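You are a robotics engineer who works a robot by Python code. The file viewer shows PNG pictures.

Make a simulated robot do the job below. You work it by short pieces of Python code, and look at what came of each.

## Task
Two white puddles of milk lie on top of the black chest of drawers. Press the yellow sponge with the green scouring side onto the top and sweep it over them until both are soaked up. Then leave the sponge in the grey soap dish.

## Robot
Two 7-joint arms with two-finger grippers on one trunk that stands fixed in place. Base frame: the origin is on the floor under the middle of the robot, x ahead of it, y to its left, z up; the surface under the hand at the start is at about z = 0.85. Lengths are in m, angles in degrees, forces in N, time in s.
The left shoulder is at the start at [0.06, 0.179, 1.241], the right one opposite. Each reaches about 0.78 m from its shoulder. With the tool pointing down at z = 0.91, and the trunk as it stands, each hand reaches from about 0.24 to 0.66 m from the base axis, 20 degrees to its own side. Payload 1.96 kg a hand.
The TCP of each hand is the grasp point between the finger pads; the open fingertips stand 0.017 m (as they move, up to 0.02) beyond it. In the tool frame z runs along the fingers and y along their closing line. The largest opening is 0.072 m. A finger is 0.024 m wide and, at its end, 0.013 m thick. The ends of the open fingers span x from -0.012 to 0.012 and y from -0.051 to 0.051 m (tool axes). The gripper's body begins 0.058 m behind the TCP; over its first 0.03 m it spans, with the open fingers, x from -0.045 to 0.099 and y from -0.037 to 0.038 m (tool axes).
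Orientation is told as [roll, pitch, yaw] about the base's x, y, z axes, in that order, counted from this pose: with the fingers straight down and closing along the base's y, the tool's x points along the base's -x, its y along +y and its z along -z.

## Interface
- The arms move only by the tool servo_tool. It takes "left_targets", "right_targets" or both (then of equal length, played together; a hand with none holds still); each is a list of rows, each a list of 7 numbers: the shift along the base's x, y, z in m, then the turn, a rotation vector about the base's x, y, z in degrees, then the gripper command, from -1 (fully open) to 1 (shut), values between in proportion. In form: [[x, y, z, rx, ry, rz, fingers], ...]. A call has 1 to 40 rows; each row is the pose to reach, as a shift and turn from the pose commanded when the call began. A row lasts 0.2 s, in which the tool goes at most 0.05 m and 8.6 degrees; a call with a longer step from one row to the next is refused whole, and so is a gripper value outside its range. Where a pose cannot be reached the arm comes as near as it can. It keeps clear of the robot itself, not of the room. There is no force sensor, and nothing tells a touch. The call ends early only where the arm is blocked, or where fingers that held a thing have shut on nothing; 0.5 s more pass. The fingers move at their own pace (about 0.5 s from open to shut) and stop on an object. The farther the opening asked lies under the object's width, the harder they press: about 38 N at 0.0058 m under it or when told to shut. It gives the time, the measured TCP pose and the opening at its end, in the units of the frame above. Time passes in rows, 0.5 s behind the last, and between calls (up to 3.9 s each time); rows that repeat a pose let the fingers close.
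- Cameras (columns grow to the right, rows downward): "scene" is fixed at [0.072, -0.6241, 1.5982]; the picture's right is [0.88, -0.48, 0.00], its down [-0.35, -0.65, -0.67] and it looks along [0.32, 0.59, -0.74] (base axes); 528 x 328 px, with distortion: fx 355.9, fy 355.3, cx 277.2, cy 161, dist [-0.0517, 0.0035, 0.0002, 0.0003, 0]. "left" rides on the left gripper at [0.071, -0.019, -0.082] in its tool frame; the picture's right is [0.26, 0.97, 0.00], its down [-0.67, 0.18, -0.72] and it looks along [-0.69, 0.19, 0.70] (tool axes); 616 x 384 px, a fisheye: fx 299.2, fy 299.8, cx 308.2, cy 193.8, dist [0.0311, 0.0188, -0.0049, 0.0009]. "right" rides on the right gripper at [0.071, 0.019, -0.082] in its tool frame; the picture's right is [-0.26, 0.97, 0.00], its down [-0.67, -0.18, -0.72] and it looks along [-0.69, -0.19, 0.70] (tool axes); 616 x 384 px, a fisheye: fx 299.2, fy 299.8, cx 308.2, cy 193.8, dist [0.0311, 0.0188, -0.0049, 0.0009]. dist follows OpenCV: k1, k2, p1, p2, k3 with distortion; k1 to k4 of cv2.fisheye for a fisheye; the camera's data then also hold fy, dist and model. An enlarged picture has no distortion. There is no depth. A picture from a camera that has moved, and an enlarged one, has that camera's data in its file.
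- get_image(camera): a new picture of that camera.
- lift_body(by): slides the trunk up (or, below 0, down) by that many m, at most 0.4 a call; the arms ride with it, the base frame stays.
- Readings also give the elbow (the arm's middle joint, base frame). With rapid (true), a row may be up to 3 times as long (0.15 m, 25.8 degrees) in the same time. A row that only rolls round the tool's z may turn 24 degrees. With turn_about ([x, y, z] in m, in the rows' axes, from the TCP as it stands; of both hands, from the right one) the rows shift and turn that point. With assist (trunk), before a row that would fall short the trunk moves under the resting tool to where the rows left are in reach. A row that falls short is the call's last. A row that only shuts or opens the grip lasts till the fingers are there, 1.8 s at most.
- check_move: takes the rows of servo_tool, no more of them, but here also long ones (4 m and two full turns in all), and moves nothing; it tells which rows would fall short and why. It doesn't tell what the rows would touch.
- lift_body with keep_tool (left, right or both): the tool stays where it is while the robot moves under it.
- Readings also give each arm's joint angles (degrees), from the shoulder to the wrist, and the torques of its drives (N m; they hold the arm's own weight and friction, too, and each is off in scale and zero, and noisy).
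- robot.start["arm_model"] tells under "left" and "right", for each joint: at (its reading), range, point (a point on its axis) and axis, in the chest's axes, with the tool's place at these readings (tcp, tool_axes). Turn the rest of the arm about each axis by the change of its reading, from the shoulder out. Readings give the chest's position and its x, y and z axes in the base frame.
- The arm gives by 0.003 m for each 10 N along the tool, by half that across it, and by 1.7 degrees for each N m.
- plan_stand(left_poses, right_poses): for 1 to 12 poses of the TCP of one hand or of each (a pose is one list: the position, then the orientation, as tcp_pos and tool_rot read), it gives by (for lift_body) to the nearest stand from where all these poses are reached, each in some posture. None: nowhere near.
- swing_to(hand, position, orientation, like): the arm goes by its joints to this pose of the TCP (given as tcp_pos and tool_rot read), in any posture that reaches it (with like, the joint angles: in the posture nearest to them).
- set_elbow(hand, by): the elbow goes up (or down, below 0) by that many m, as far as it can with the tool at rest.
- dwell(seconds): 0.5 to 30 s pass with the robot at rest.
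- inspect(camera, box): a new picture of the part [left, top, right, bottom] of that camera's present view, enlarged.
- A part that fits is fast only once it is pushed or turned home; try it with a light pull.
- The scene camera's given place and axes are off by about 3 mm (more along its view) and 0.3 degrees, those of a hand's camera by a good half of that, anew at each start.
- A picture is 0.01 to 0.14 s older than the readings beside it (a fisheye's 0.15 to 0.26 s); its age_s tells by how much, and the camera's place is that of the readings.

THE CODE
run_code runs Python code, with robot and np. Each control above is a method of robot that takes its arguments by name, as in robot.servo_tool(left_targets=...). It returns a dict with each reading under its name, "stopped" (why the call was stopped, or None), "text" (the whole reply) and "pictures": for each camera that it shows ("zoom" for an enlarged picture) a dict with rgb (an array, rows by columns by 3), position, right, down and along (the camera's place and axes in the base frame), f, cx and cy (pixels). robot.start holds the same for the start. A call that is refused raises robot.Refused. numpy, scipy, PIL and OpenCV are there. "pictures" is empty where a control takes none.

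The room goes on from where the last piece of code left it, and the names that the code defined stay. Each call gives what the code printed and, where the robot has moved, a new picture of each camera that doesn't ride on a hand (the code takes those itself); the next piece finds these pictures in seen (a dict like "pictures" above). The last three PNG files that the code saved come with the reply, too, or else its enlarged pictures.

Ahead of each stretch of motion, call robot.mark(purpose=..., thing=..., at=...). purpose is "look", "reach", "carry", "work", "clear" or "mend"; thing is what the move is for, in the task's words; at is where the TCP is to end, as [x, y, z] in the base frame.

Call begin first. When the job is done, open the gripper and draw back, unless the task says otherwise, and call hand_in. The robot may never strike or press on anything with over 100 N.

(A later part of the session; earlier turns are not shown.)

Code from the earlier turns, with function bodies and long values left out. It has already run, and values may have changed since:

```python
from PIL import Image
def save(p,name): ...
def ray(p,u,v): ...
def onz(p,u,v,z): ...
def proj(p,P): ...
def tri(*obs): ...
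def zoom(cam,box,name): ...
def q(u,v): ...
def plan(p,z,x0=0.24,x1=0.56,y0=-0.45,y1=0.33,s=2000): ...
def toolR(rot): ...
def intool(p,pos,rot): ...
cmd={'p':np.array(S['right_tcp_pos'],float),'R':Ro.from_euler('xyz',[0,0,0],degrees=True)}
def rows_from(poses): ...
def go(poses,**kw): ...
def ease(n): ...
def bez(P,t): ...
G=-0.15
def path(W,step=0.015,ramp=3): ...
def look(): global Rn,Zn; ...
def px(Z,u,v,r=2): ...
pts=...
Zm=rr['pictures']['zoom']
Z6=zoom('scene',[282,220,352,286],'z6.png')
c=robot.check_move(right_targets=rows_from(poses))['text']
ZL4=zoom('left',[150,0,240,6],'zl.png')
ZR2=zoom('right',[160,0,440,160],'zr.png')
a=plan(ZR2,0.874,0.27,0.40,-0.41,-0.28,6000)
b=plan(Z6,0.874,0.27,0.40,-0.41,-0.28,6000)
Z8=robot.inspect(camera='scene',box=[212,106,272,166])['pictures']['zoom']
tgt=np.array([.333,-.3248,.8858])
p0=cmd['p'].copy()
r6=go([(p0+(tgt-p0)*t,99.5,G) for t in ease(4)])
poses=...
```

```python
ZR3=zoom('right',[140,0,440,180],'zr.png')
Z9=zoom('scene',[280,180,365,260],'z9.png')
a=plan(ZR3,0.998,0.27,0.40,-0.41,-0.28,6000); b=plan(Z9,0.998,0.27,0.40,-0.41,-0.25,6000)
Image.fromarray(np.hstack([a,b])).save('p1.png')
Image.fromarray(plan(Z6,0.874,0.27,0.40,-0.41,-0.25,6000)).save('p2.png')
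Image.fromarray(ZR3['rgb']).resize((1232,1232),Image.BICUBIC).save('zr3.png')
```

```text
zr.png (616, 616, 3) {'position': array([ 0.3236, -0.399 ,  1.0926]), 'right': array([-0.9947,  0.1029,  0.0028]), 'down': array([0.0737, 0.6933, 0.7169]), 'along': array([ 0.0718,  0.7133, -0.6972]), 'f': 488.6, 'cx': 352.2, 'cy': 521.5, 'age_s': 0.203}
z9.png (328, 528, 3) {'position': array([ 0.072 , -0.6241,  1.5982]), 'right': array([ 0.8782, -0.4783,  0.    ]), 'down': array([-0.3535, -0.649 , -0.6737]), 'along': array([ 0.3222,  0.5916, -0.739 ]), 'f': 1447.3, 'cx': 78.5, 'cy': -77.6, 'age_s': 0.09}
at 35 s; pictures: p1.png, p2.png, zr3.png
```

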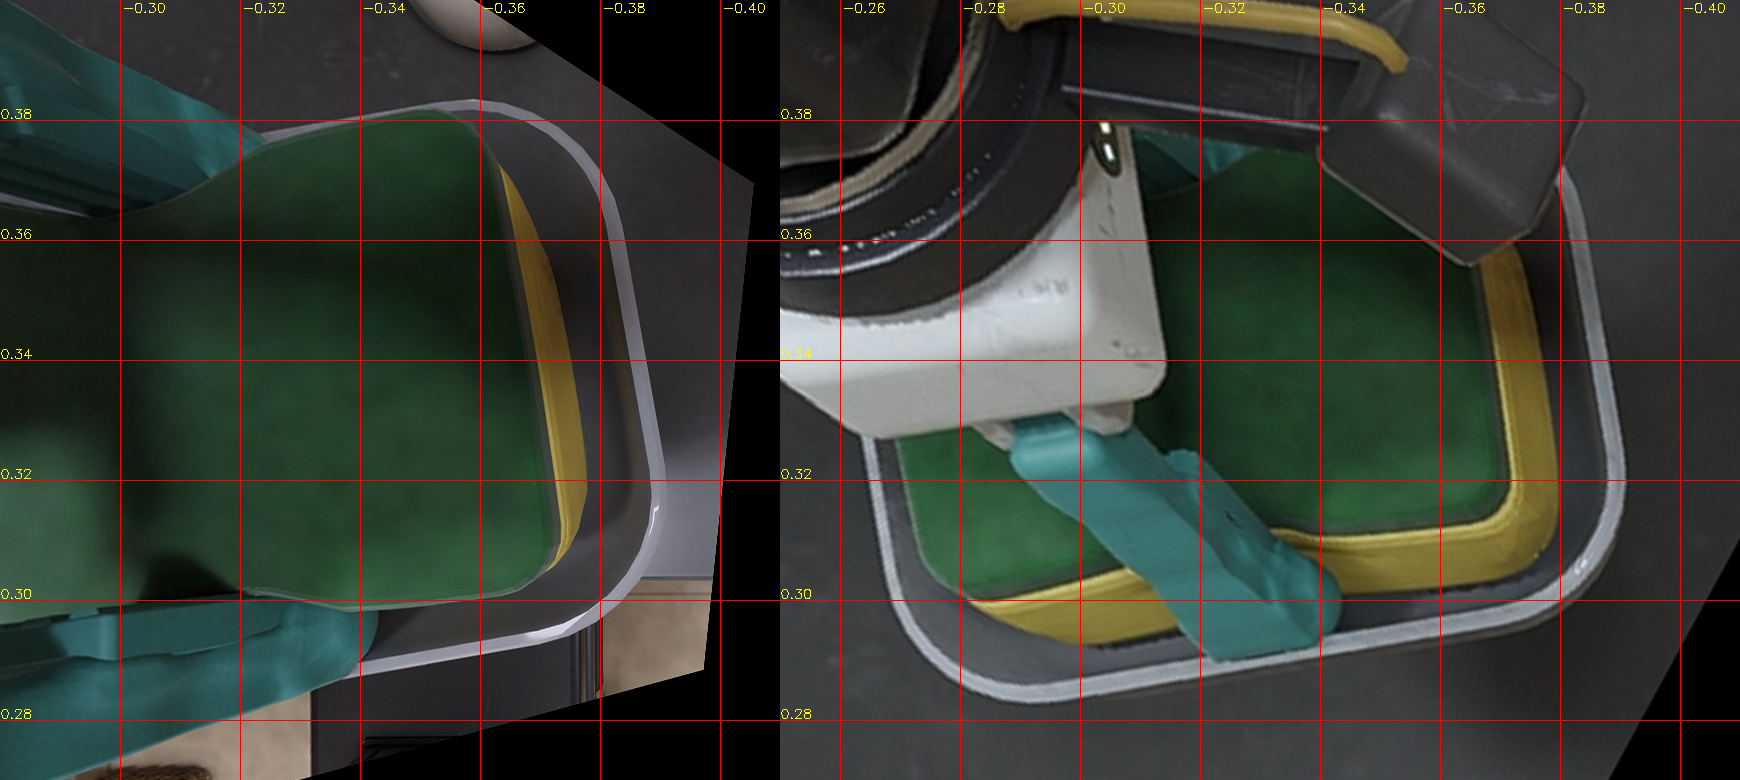

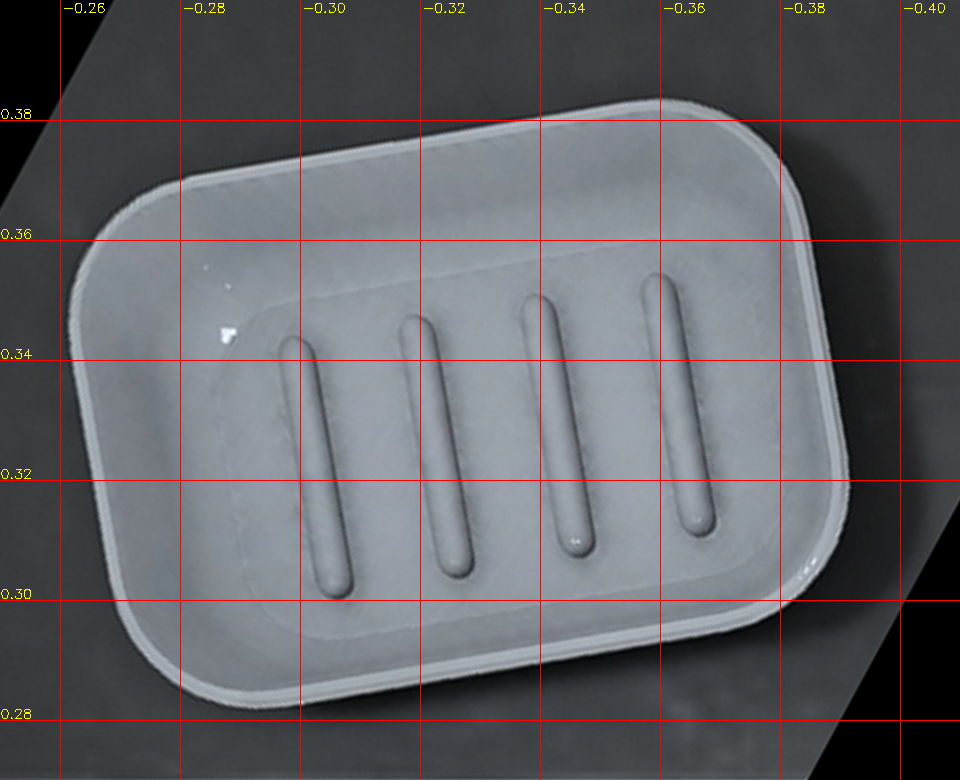

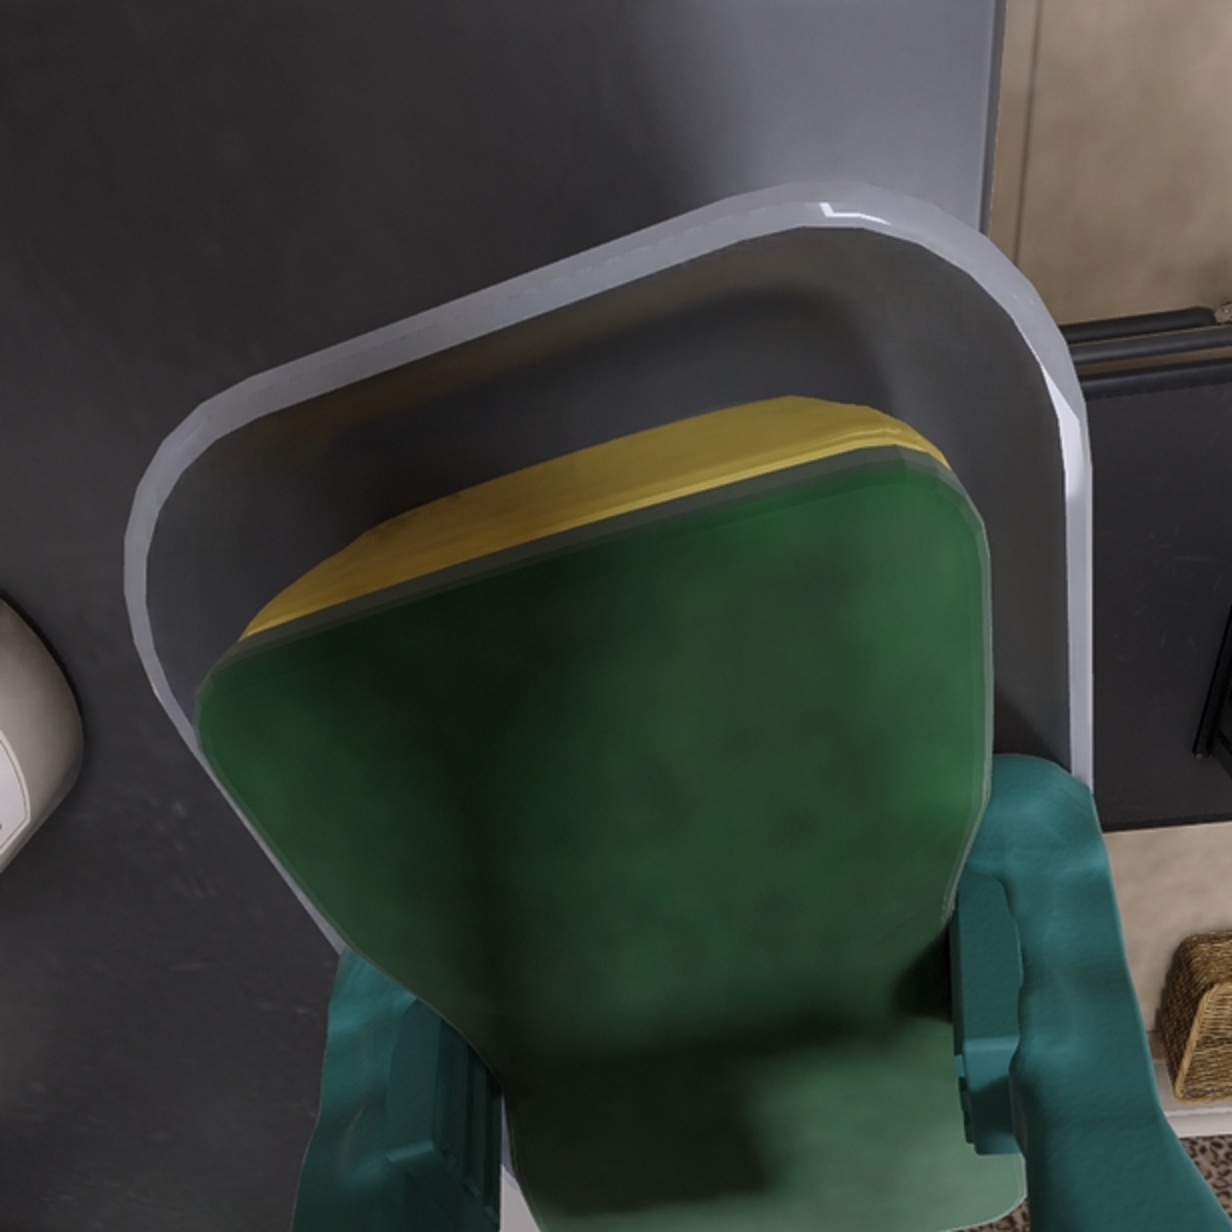

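```python
down=np.array([.333,-.3248,.8860])
up=down+[0,0,.0085]
robot.mark(purpose='mend',thing='grey soap dish',at=down.tolist())
p0=cmd['p'].copy()
fr=[.04,.13,.27,.43,.59,.73,.84,.92,.965,.99,1]
r8=go([(p0+(down-p0)*t,99.5,-1) for t in fr])
if r8['stopped'] is None and r8['right_tcp_pos'][2]<.89:
    robot.mark(purpose='mend',thing='grey soap dish',at=up.tolist())
    r9=go([(down,99.5,-.3),(down+[0,0,.004],99.5,-.3),(up,99.5,-.3)])
ZR3=zoom('right',[140,0,440,180],'zr.png')
Z7=zoom('scene',[272,200,362,290],'z7.png')
a=plan(ZR3,0.874,0.27,0.40,-0.41,-0.28,6000); b=plan(Z7,0.874,0.27,0.40,-0.41,-0.25,6000)
Image.fromarray(np.hstack([a,b])).save('p1.png')
Image.fromarray(Z7['rgb']).resize((1584,984),Image.BICUBIC).save('z7.png')
```

```text
clock: 37.9
left_tcp_pos: [0.3564, 0.3398, 1.1654]
left_tool_rot: [0.0, 0.1, 0.0]
left_width: 0.0721
left_joint angles: [15.9, 5.6, -13.3, 119.6, 1.5, 54.9, -30.0]
left_joint torques: [0.25, -11.23, -0.09, -4.99, -0.05, 0.04, -0.01]
left_elbow: [0.117, 0.2044, 1.5077]
right_tcp_pos: [0.3315, -0.327, 0.8859]
right_tool_rot: [0.1, -0.2, 99.2]
right_width: 0.0544
right_joint angles: [38.5, 52.2, 9.5, 120.9, -45.3, 10.4, -87.1]
right_joint torques: [-1.44, -10.69, 0.71, -1.11, 0.07, -0.09, 0.06]
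right_elbow: [0.25, -0.3193, 1.3812]
right joints allow a turn about the tool's z of: [360.0, -110.0]
trunk travel left (down, up): [-0.786, 0.204]
chest position: [0.0019, -0.0006, 1.2405]
chest axes: [[1.0, 0.0, -0.0014], [0.0, 1.0, 0.0003], [0.0014, -0.0003, 1.0]]
stopped None
clock: 39.3
left_tcp_pos: [0.3562, 0.34, 1.1654]
left_tool_rot: [0.0, 0.1, 0.0]
left_width: 0.0721
left_joint angles: [15.9, 5.6, -13.3, 119.6, 1.5, 54.9, -29.9]
left_joint torques: [0.36, -11.75, -0.14, -4.87, -0.04, 0.04, -0.02]
left_elbow: [0.117, 0.2044, 1.5077]
right_tcp_pos: [0.3318, -0.3252, 0.8948]
right_tool_rot: [-0.2, 0.1, 99.5]
right_width: 0.0442
right_joint angles: [38.7, 50.4, 9.8, 122.3, -45.2, 10.5, -87.1]
right_joint torques: [-0.68, -10.38, 1.06, -1.83, 0.16, 0.12, -0.07]
right_elbow: [0.2455, -0.3173, 1.3878]
right joints allow a turn about the tool's z of: [360.0, -110.0]
trunk travel left (down, up): [-0.786, 0.204]
chest position: [0.0018, -0.0004, 1.2405]
chest axes: [[1.0, 0.0, -0.0013], [0.0, 1.0, 0.0002], [0.0013, -0.0002, 1.0]]
stopped None
zr.png (616, 616, 3) {'position': array([ 0.3228, -0.3987,  0.9781]), 'right': array([-0.9947,  0.1028, -0.0047]), 'down': array([0.0685, 0.6961, 0.7147]), 'along': array([ 0.0768,  0.7106, -0.6995]), 'f': 488.6, 'cx': 352.2, 'cy': 521.5, 'age_s': 0.202}
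z7.png (328, 528, 3) {'position': array([ 0.072 , -0.6241,  1.5982]), 'right': array([ 0.8782, -0.4783,  0.    ]), 'down': array([-0.3535, -0.649 , -0.6737]), 'along': array([ 0.3222,  0.5916, -0.739 ]), 'f': 1279.4, 'cx': 119.6, 'cy': -140.6, 'age_s': 0.096}
at 39 s; pictures: scene, zr.png, p1.png, z7.png
```

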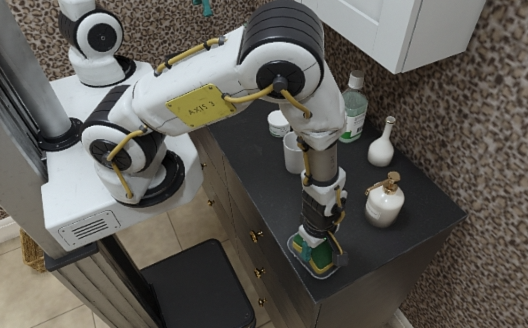

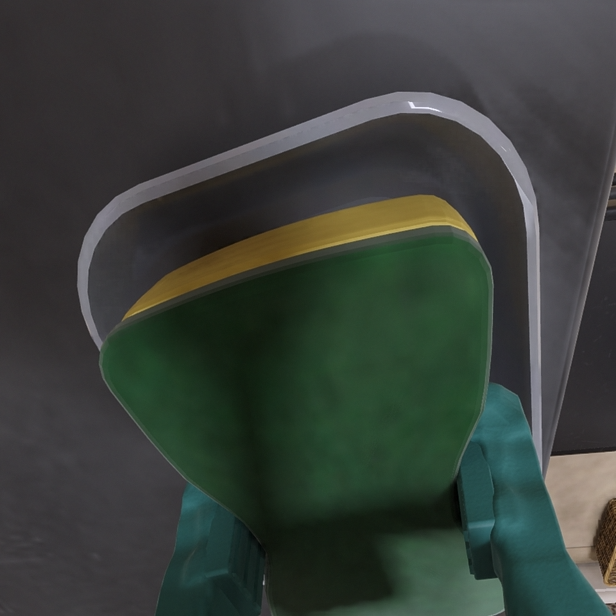

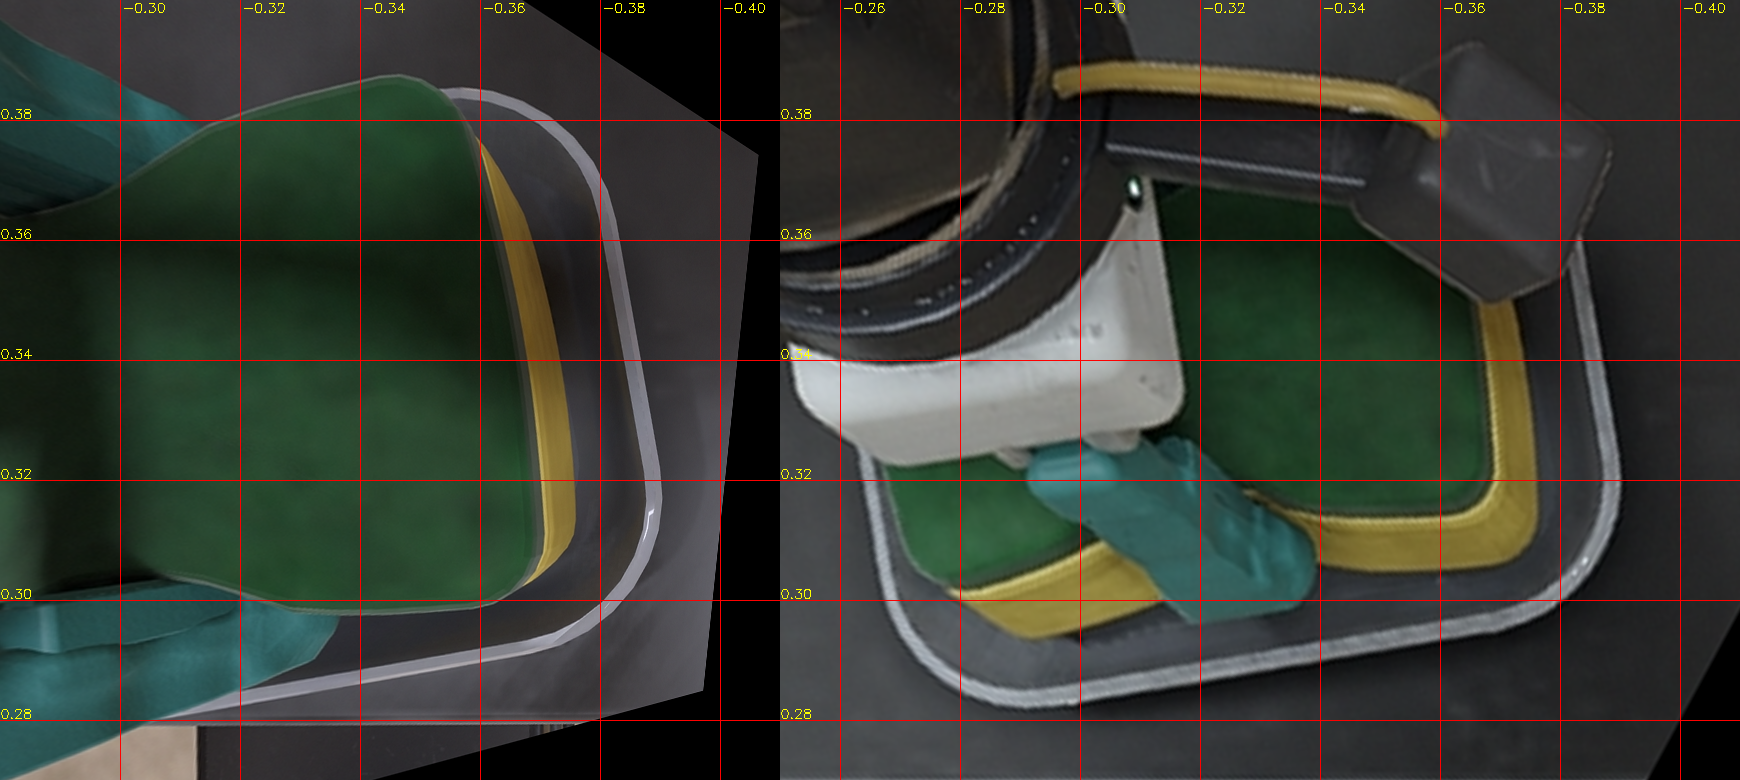

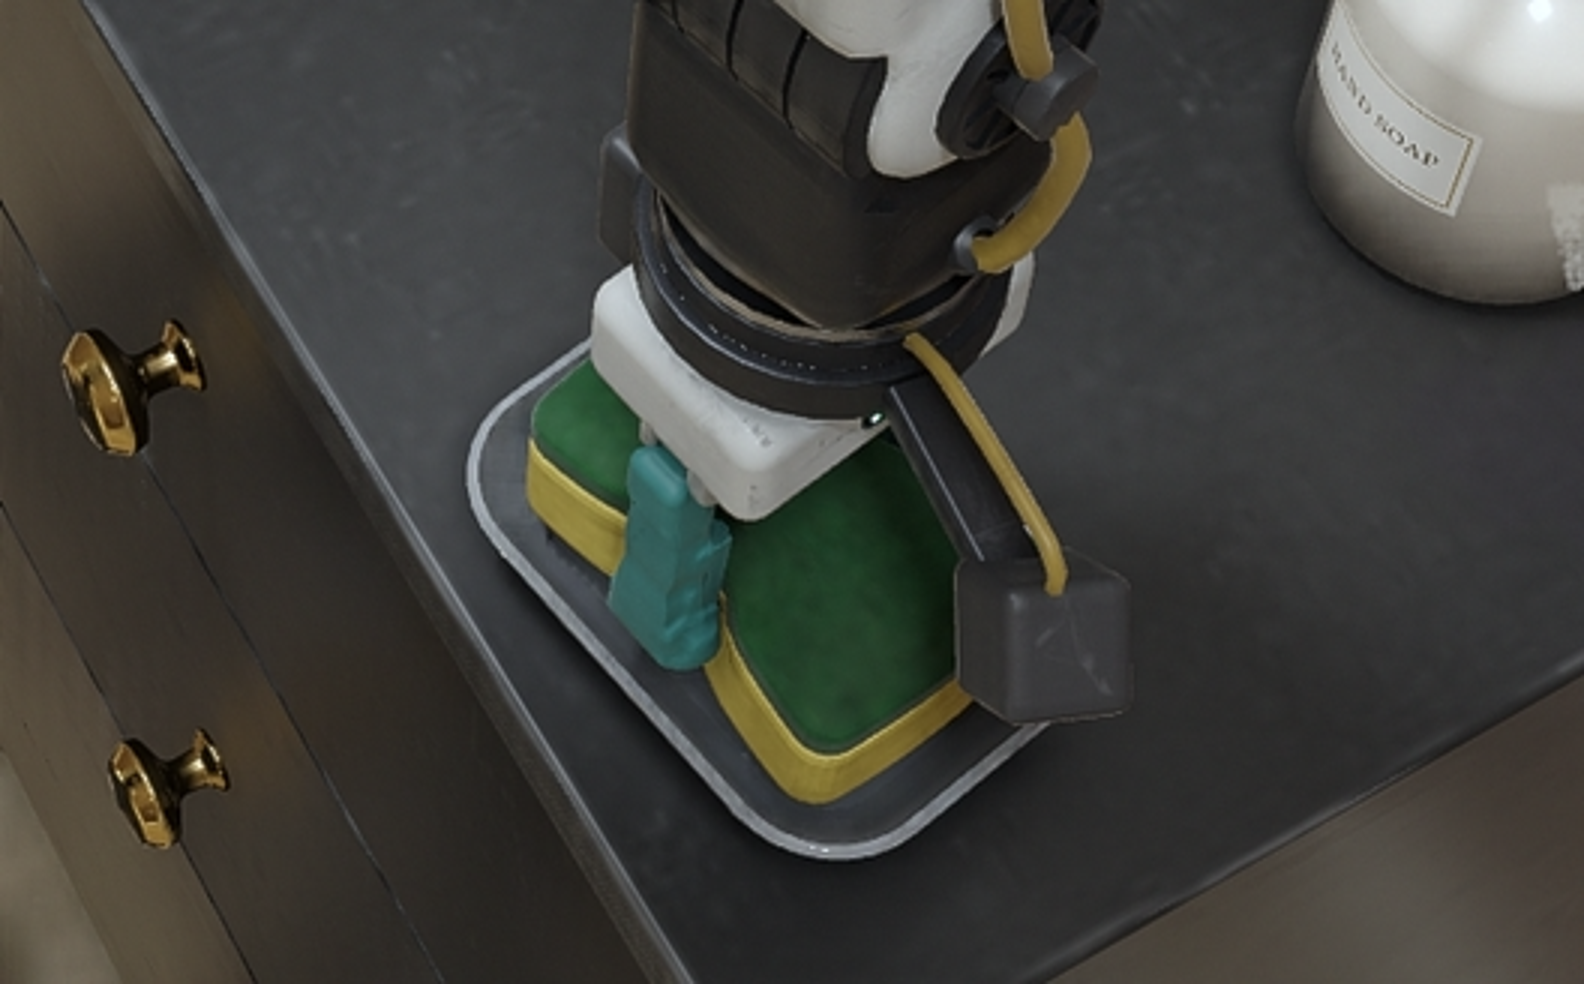

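```python
rel=up+[0,0,.002]
end=rel+[0,0,.115]
robot.mark(purpose='clear',thing='yellow sponge',at=end.tolist())
r10=go([(rel,99.5,-.3),(rel,99.5,-1)])
if r10['stopped'] is None and r10['right_width']>.0712:
    r11=go([(rel+(end-rel)*t,99.5,-1) for t in [.04,.13,.3,.52,.74,.91,1]])
Rn=robot.get_image(camera='right')['pictures']['right']
Image.fromarray(Rn['rgb']).resize((1232,768),Image.LANCZOS).save('r.png')
Z7=zoom('scene',[272,200,362,290],'z7.png')
Image.fromarray(Z7['rgb']).resize((1584,984),Image.BICUBIC).save('z7.png')
Zn=robot.inspect(camera='scene',box=[205,95,325,185])['pictures']['zoom']
Image.fromarray(Zn['rgb']).resize((1584,984),Image.BICUBIC).save('z4.png')
```

```text
clock: 40.2
left_tcp_pos: [0.3564, 0.3399, 1.1654]
left_tool_rot: [0.0, 0.1, 0.0]
left_width: 0.0721
left_joint angles: [15.9, 5.6, -13.3, 119.6, 1.5, 54.9, -29.9]
left_joint torques: [0.29, -11.31, -0.11, -4.97, -0.07, 0.02, -0.01]
left_elbow: [0.117, 0.2044, 1.5077]
right_tcp_pos: [0.3315, -0.3243, 0.8971]
right_tool_rot: [-0.1, 0.1, 99.5]
right_width: 0.072
right_joint angles: [38.9, 50.0, 10.2, 122.4, -45.1, 10.9, -87.2]
right_joint torques: [-1.01, -10.29, 0.67, -1.72, 0.1, 0.0, -0.01]
right_elbow: [0.2407, -0.3165, 1.3892]
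right joints allow a turn about the tool's z of: [360.0, -110.0]
trunk travel left (down, up): [-0.786, 0.204]
chest position: [0.0019, -0.0005, 1.2405]
chest axes: [[1.0, 0.0, -0.0014], [0.0, 1.0, 0.0002], [0.0014, -0.0002, 1.0]]
stopped None
clock: 42.1
left_tcp_pos: [0.3565, 0.3399, 1.1654]
left_tool_rot: [0.0, 0.1, 0.0]
left_width: 0.0721
left_joint angles: [15.9, 5.7, -13.2, 119.5, 1.5, 55.0, -29.9]
left_joint torques: [0.37, -12.23, -0.12, -4.81, -0.04, 0.0, -0.01]
left_elbow: [0.1179, 0.2025, 1.5048]
right_tcp_pos: [0.3319, -0.3253, 1.0108]
right_tool_rot: [0.0, 0.1, 99.2]
right_width: 0.072
right_joint angles: [58.1, 28.7, 30.8, 130.6, -31.9, 27.7, -101.0]
right_joint torques: [-0.87, -7.94, 1.66, -3.87, 0.14, 0.1, -0.07]
right_elbow: [0.1561, -0.3013, 1.4652]
right joints allow a turn about the tool's z of: [350.0, -100.0]
trunk travel left (down, up): [-0.786, 0.204]
chest position: [0.0016, -0.0005, 1.2405]
chest axes: [[1.0, 0.0, -0.0011], [0.0, 1.0, 0.0002], [0.0011, -0.0002, 1.0]]
stopped None
z7.png (328, 528, 3) {'position': array([ 0.072 , -0.6241,  1.5982]), 'right': array([ 0.8782, -0.4783,  0.    ]), 'down': array([-0.3535, -0.649 , -0.6737]), 'along': array([ 0.3222,  0.5916, -0.739 ]), 'f': 1279.4, 'cx': 119.6, 'cy': -140.6, 'age_s': 0.074}
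at 42 s; pictures: scene, r.png, z7.png, z4.png
```

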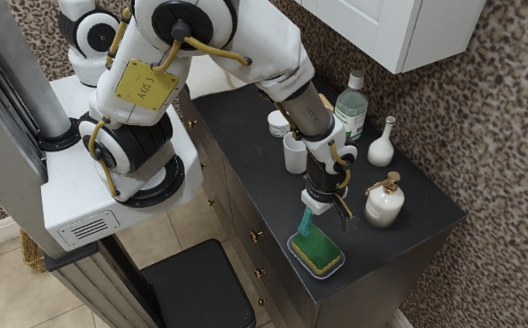

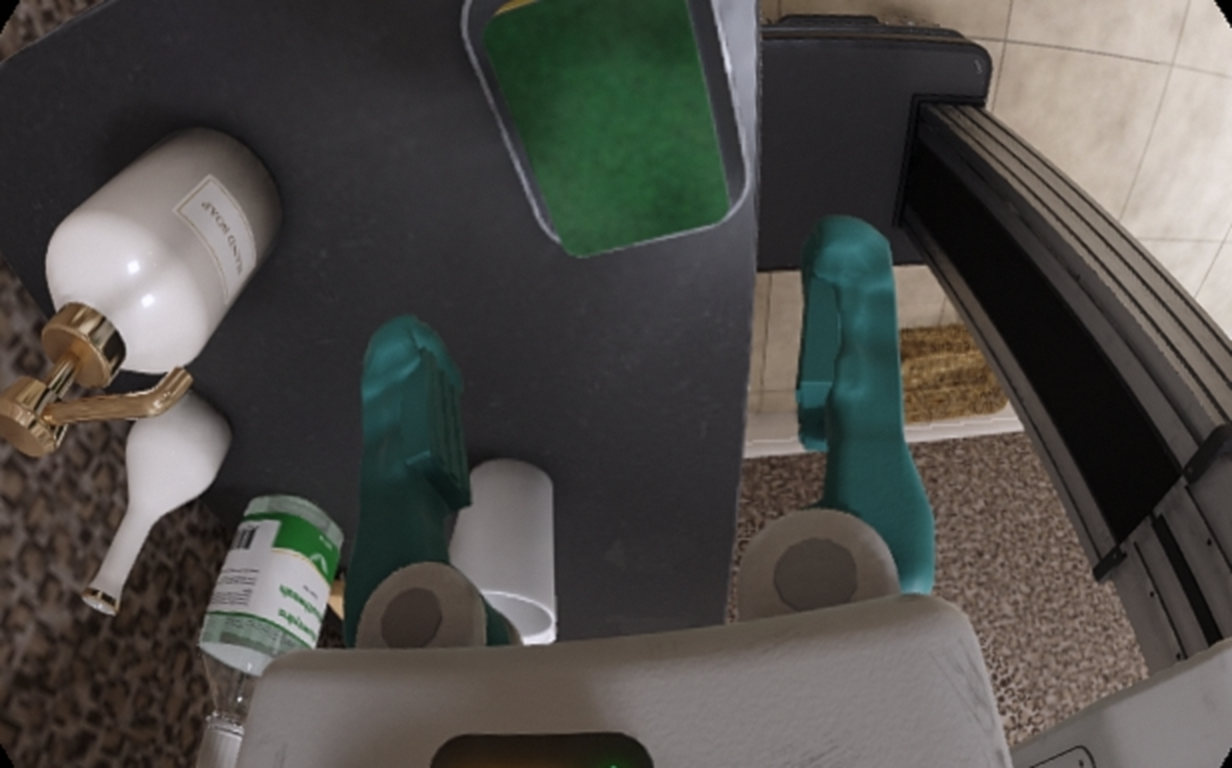

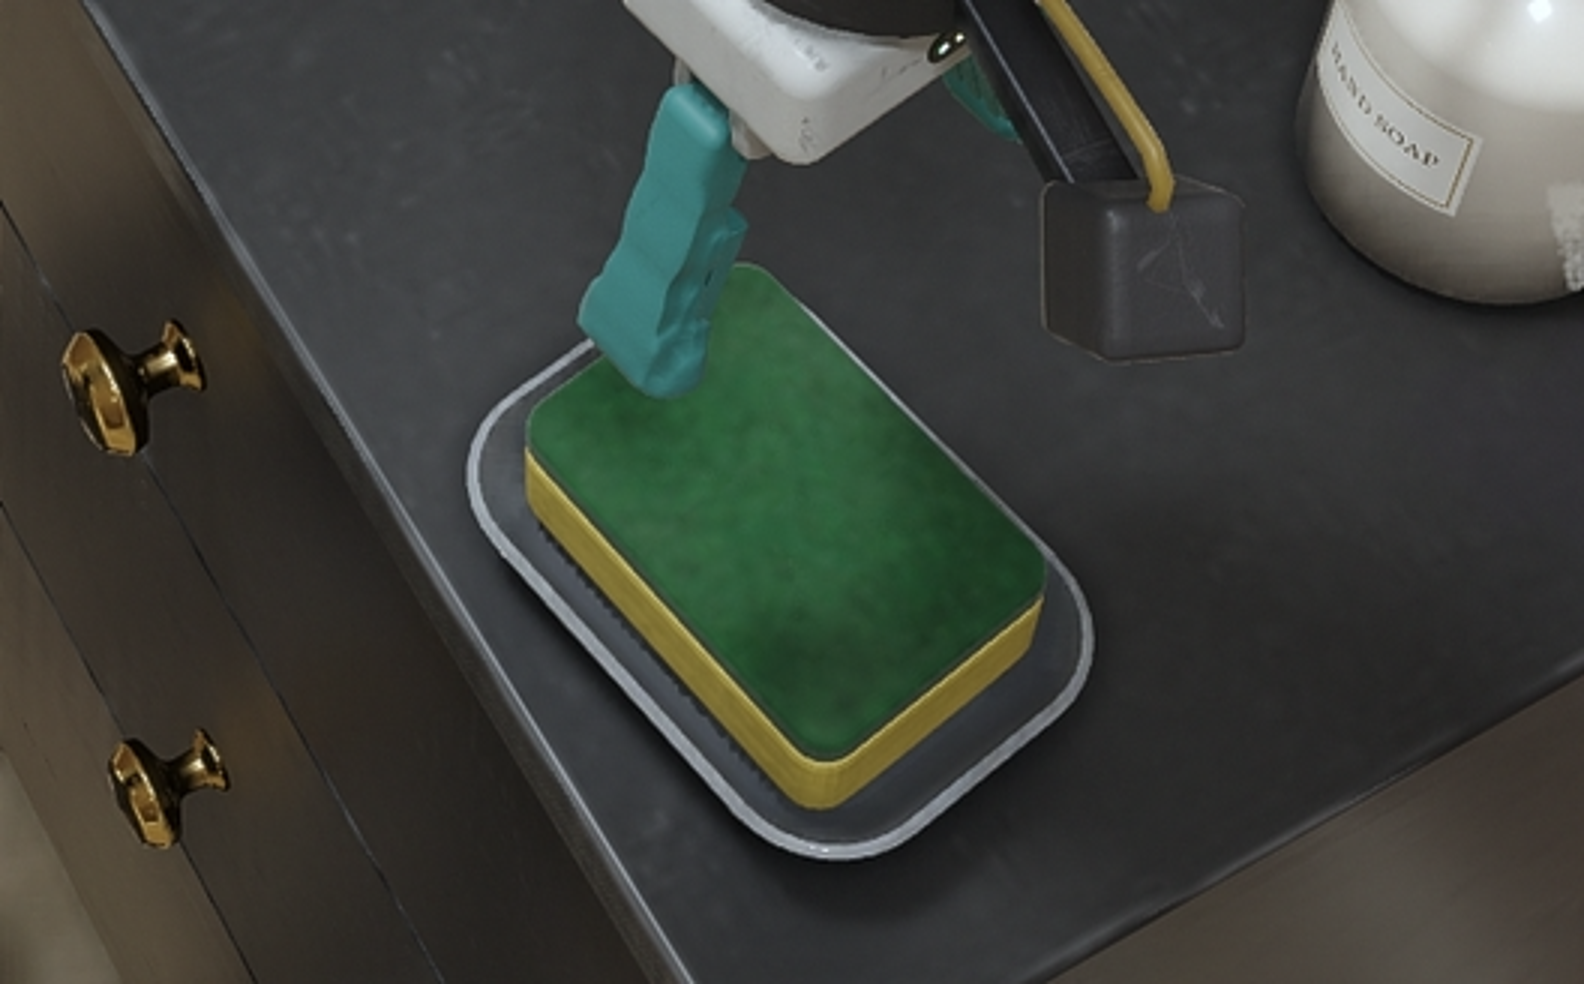

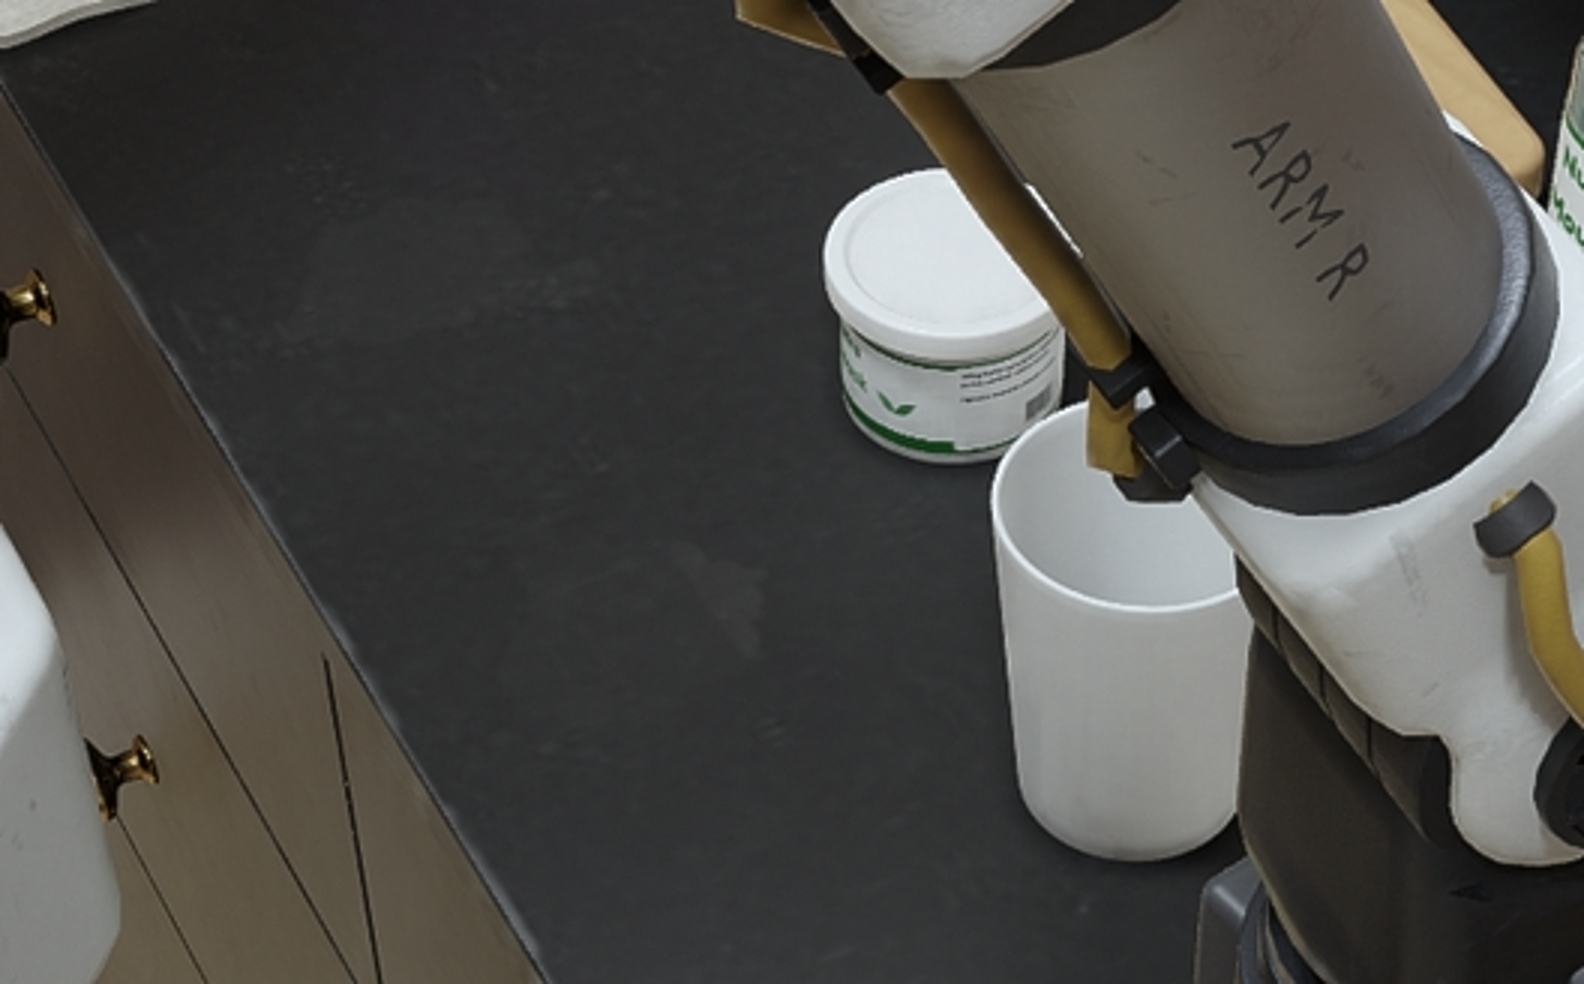

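Request:
hand_in()

```text
Handed in.
```

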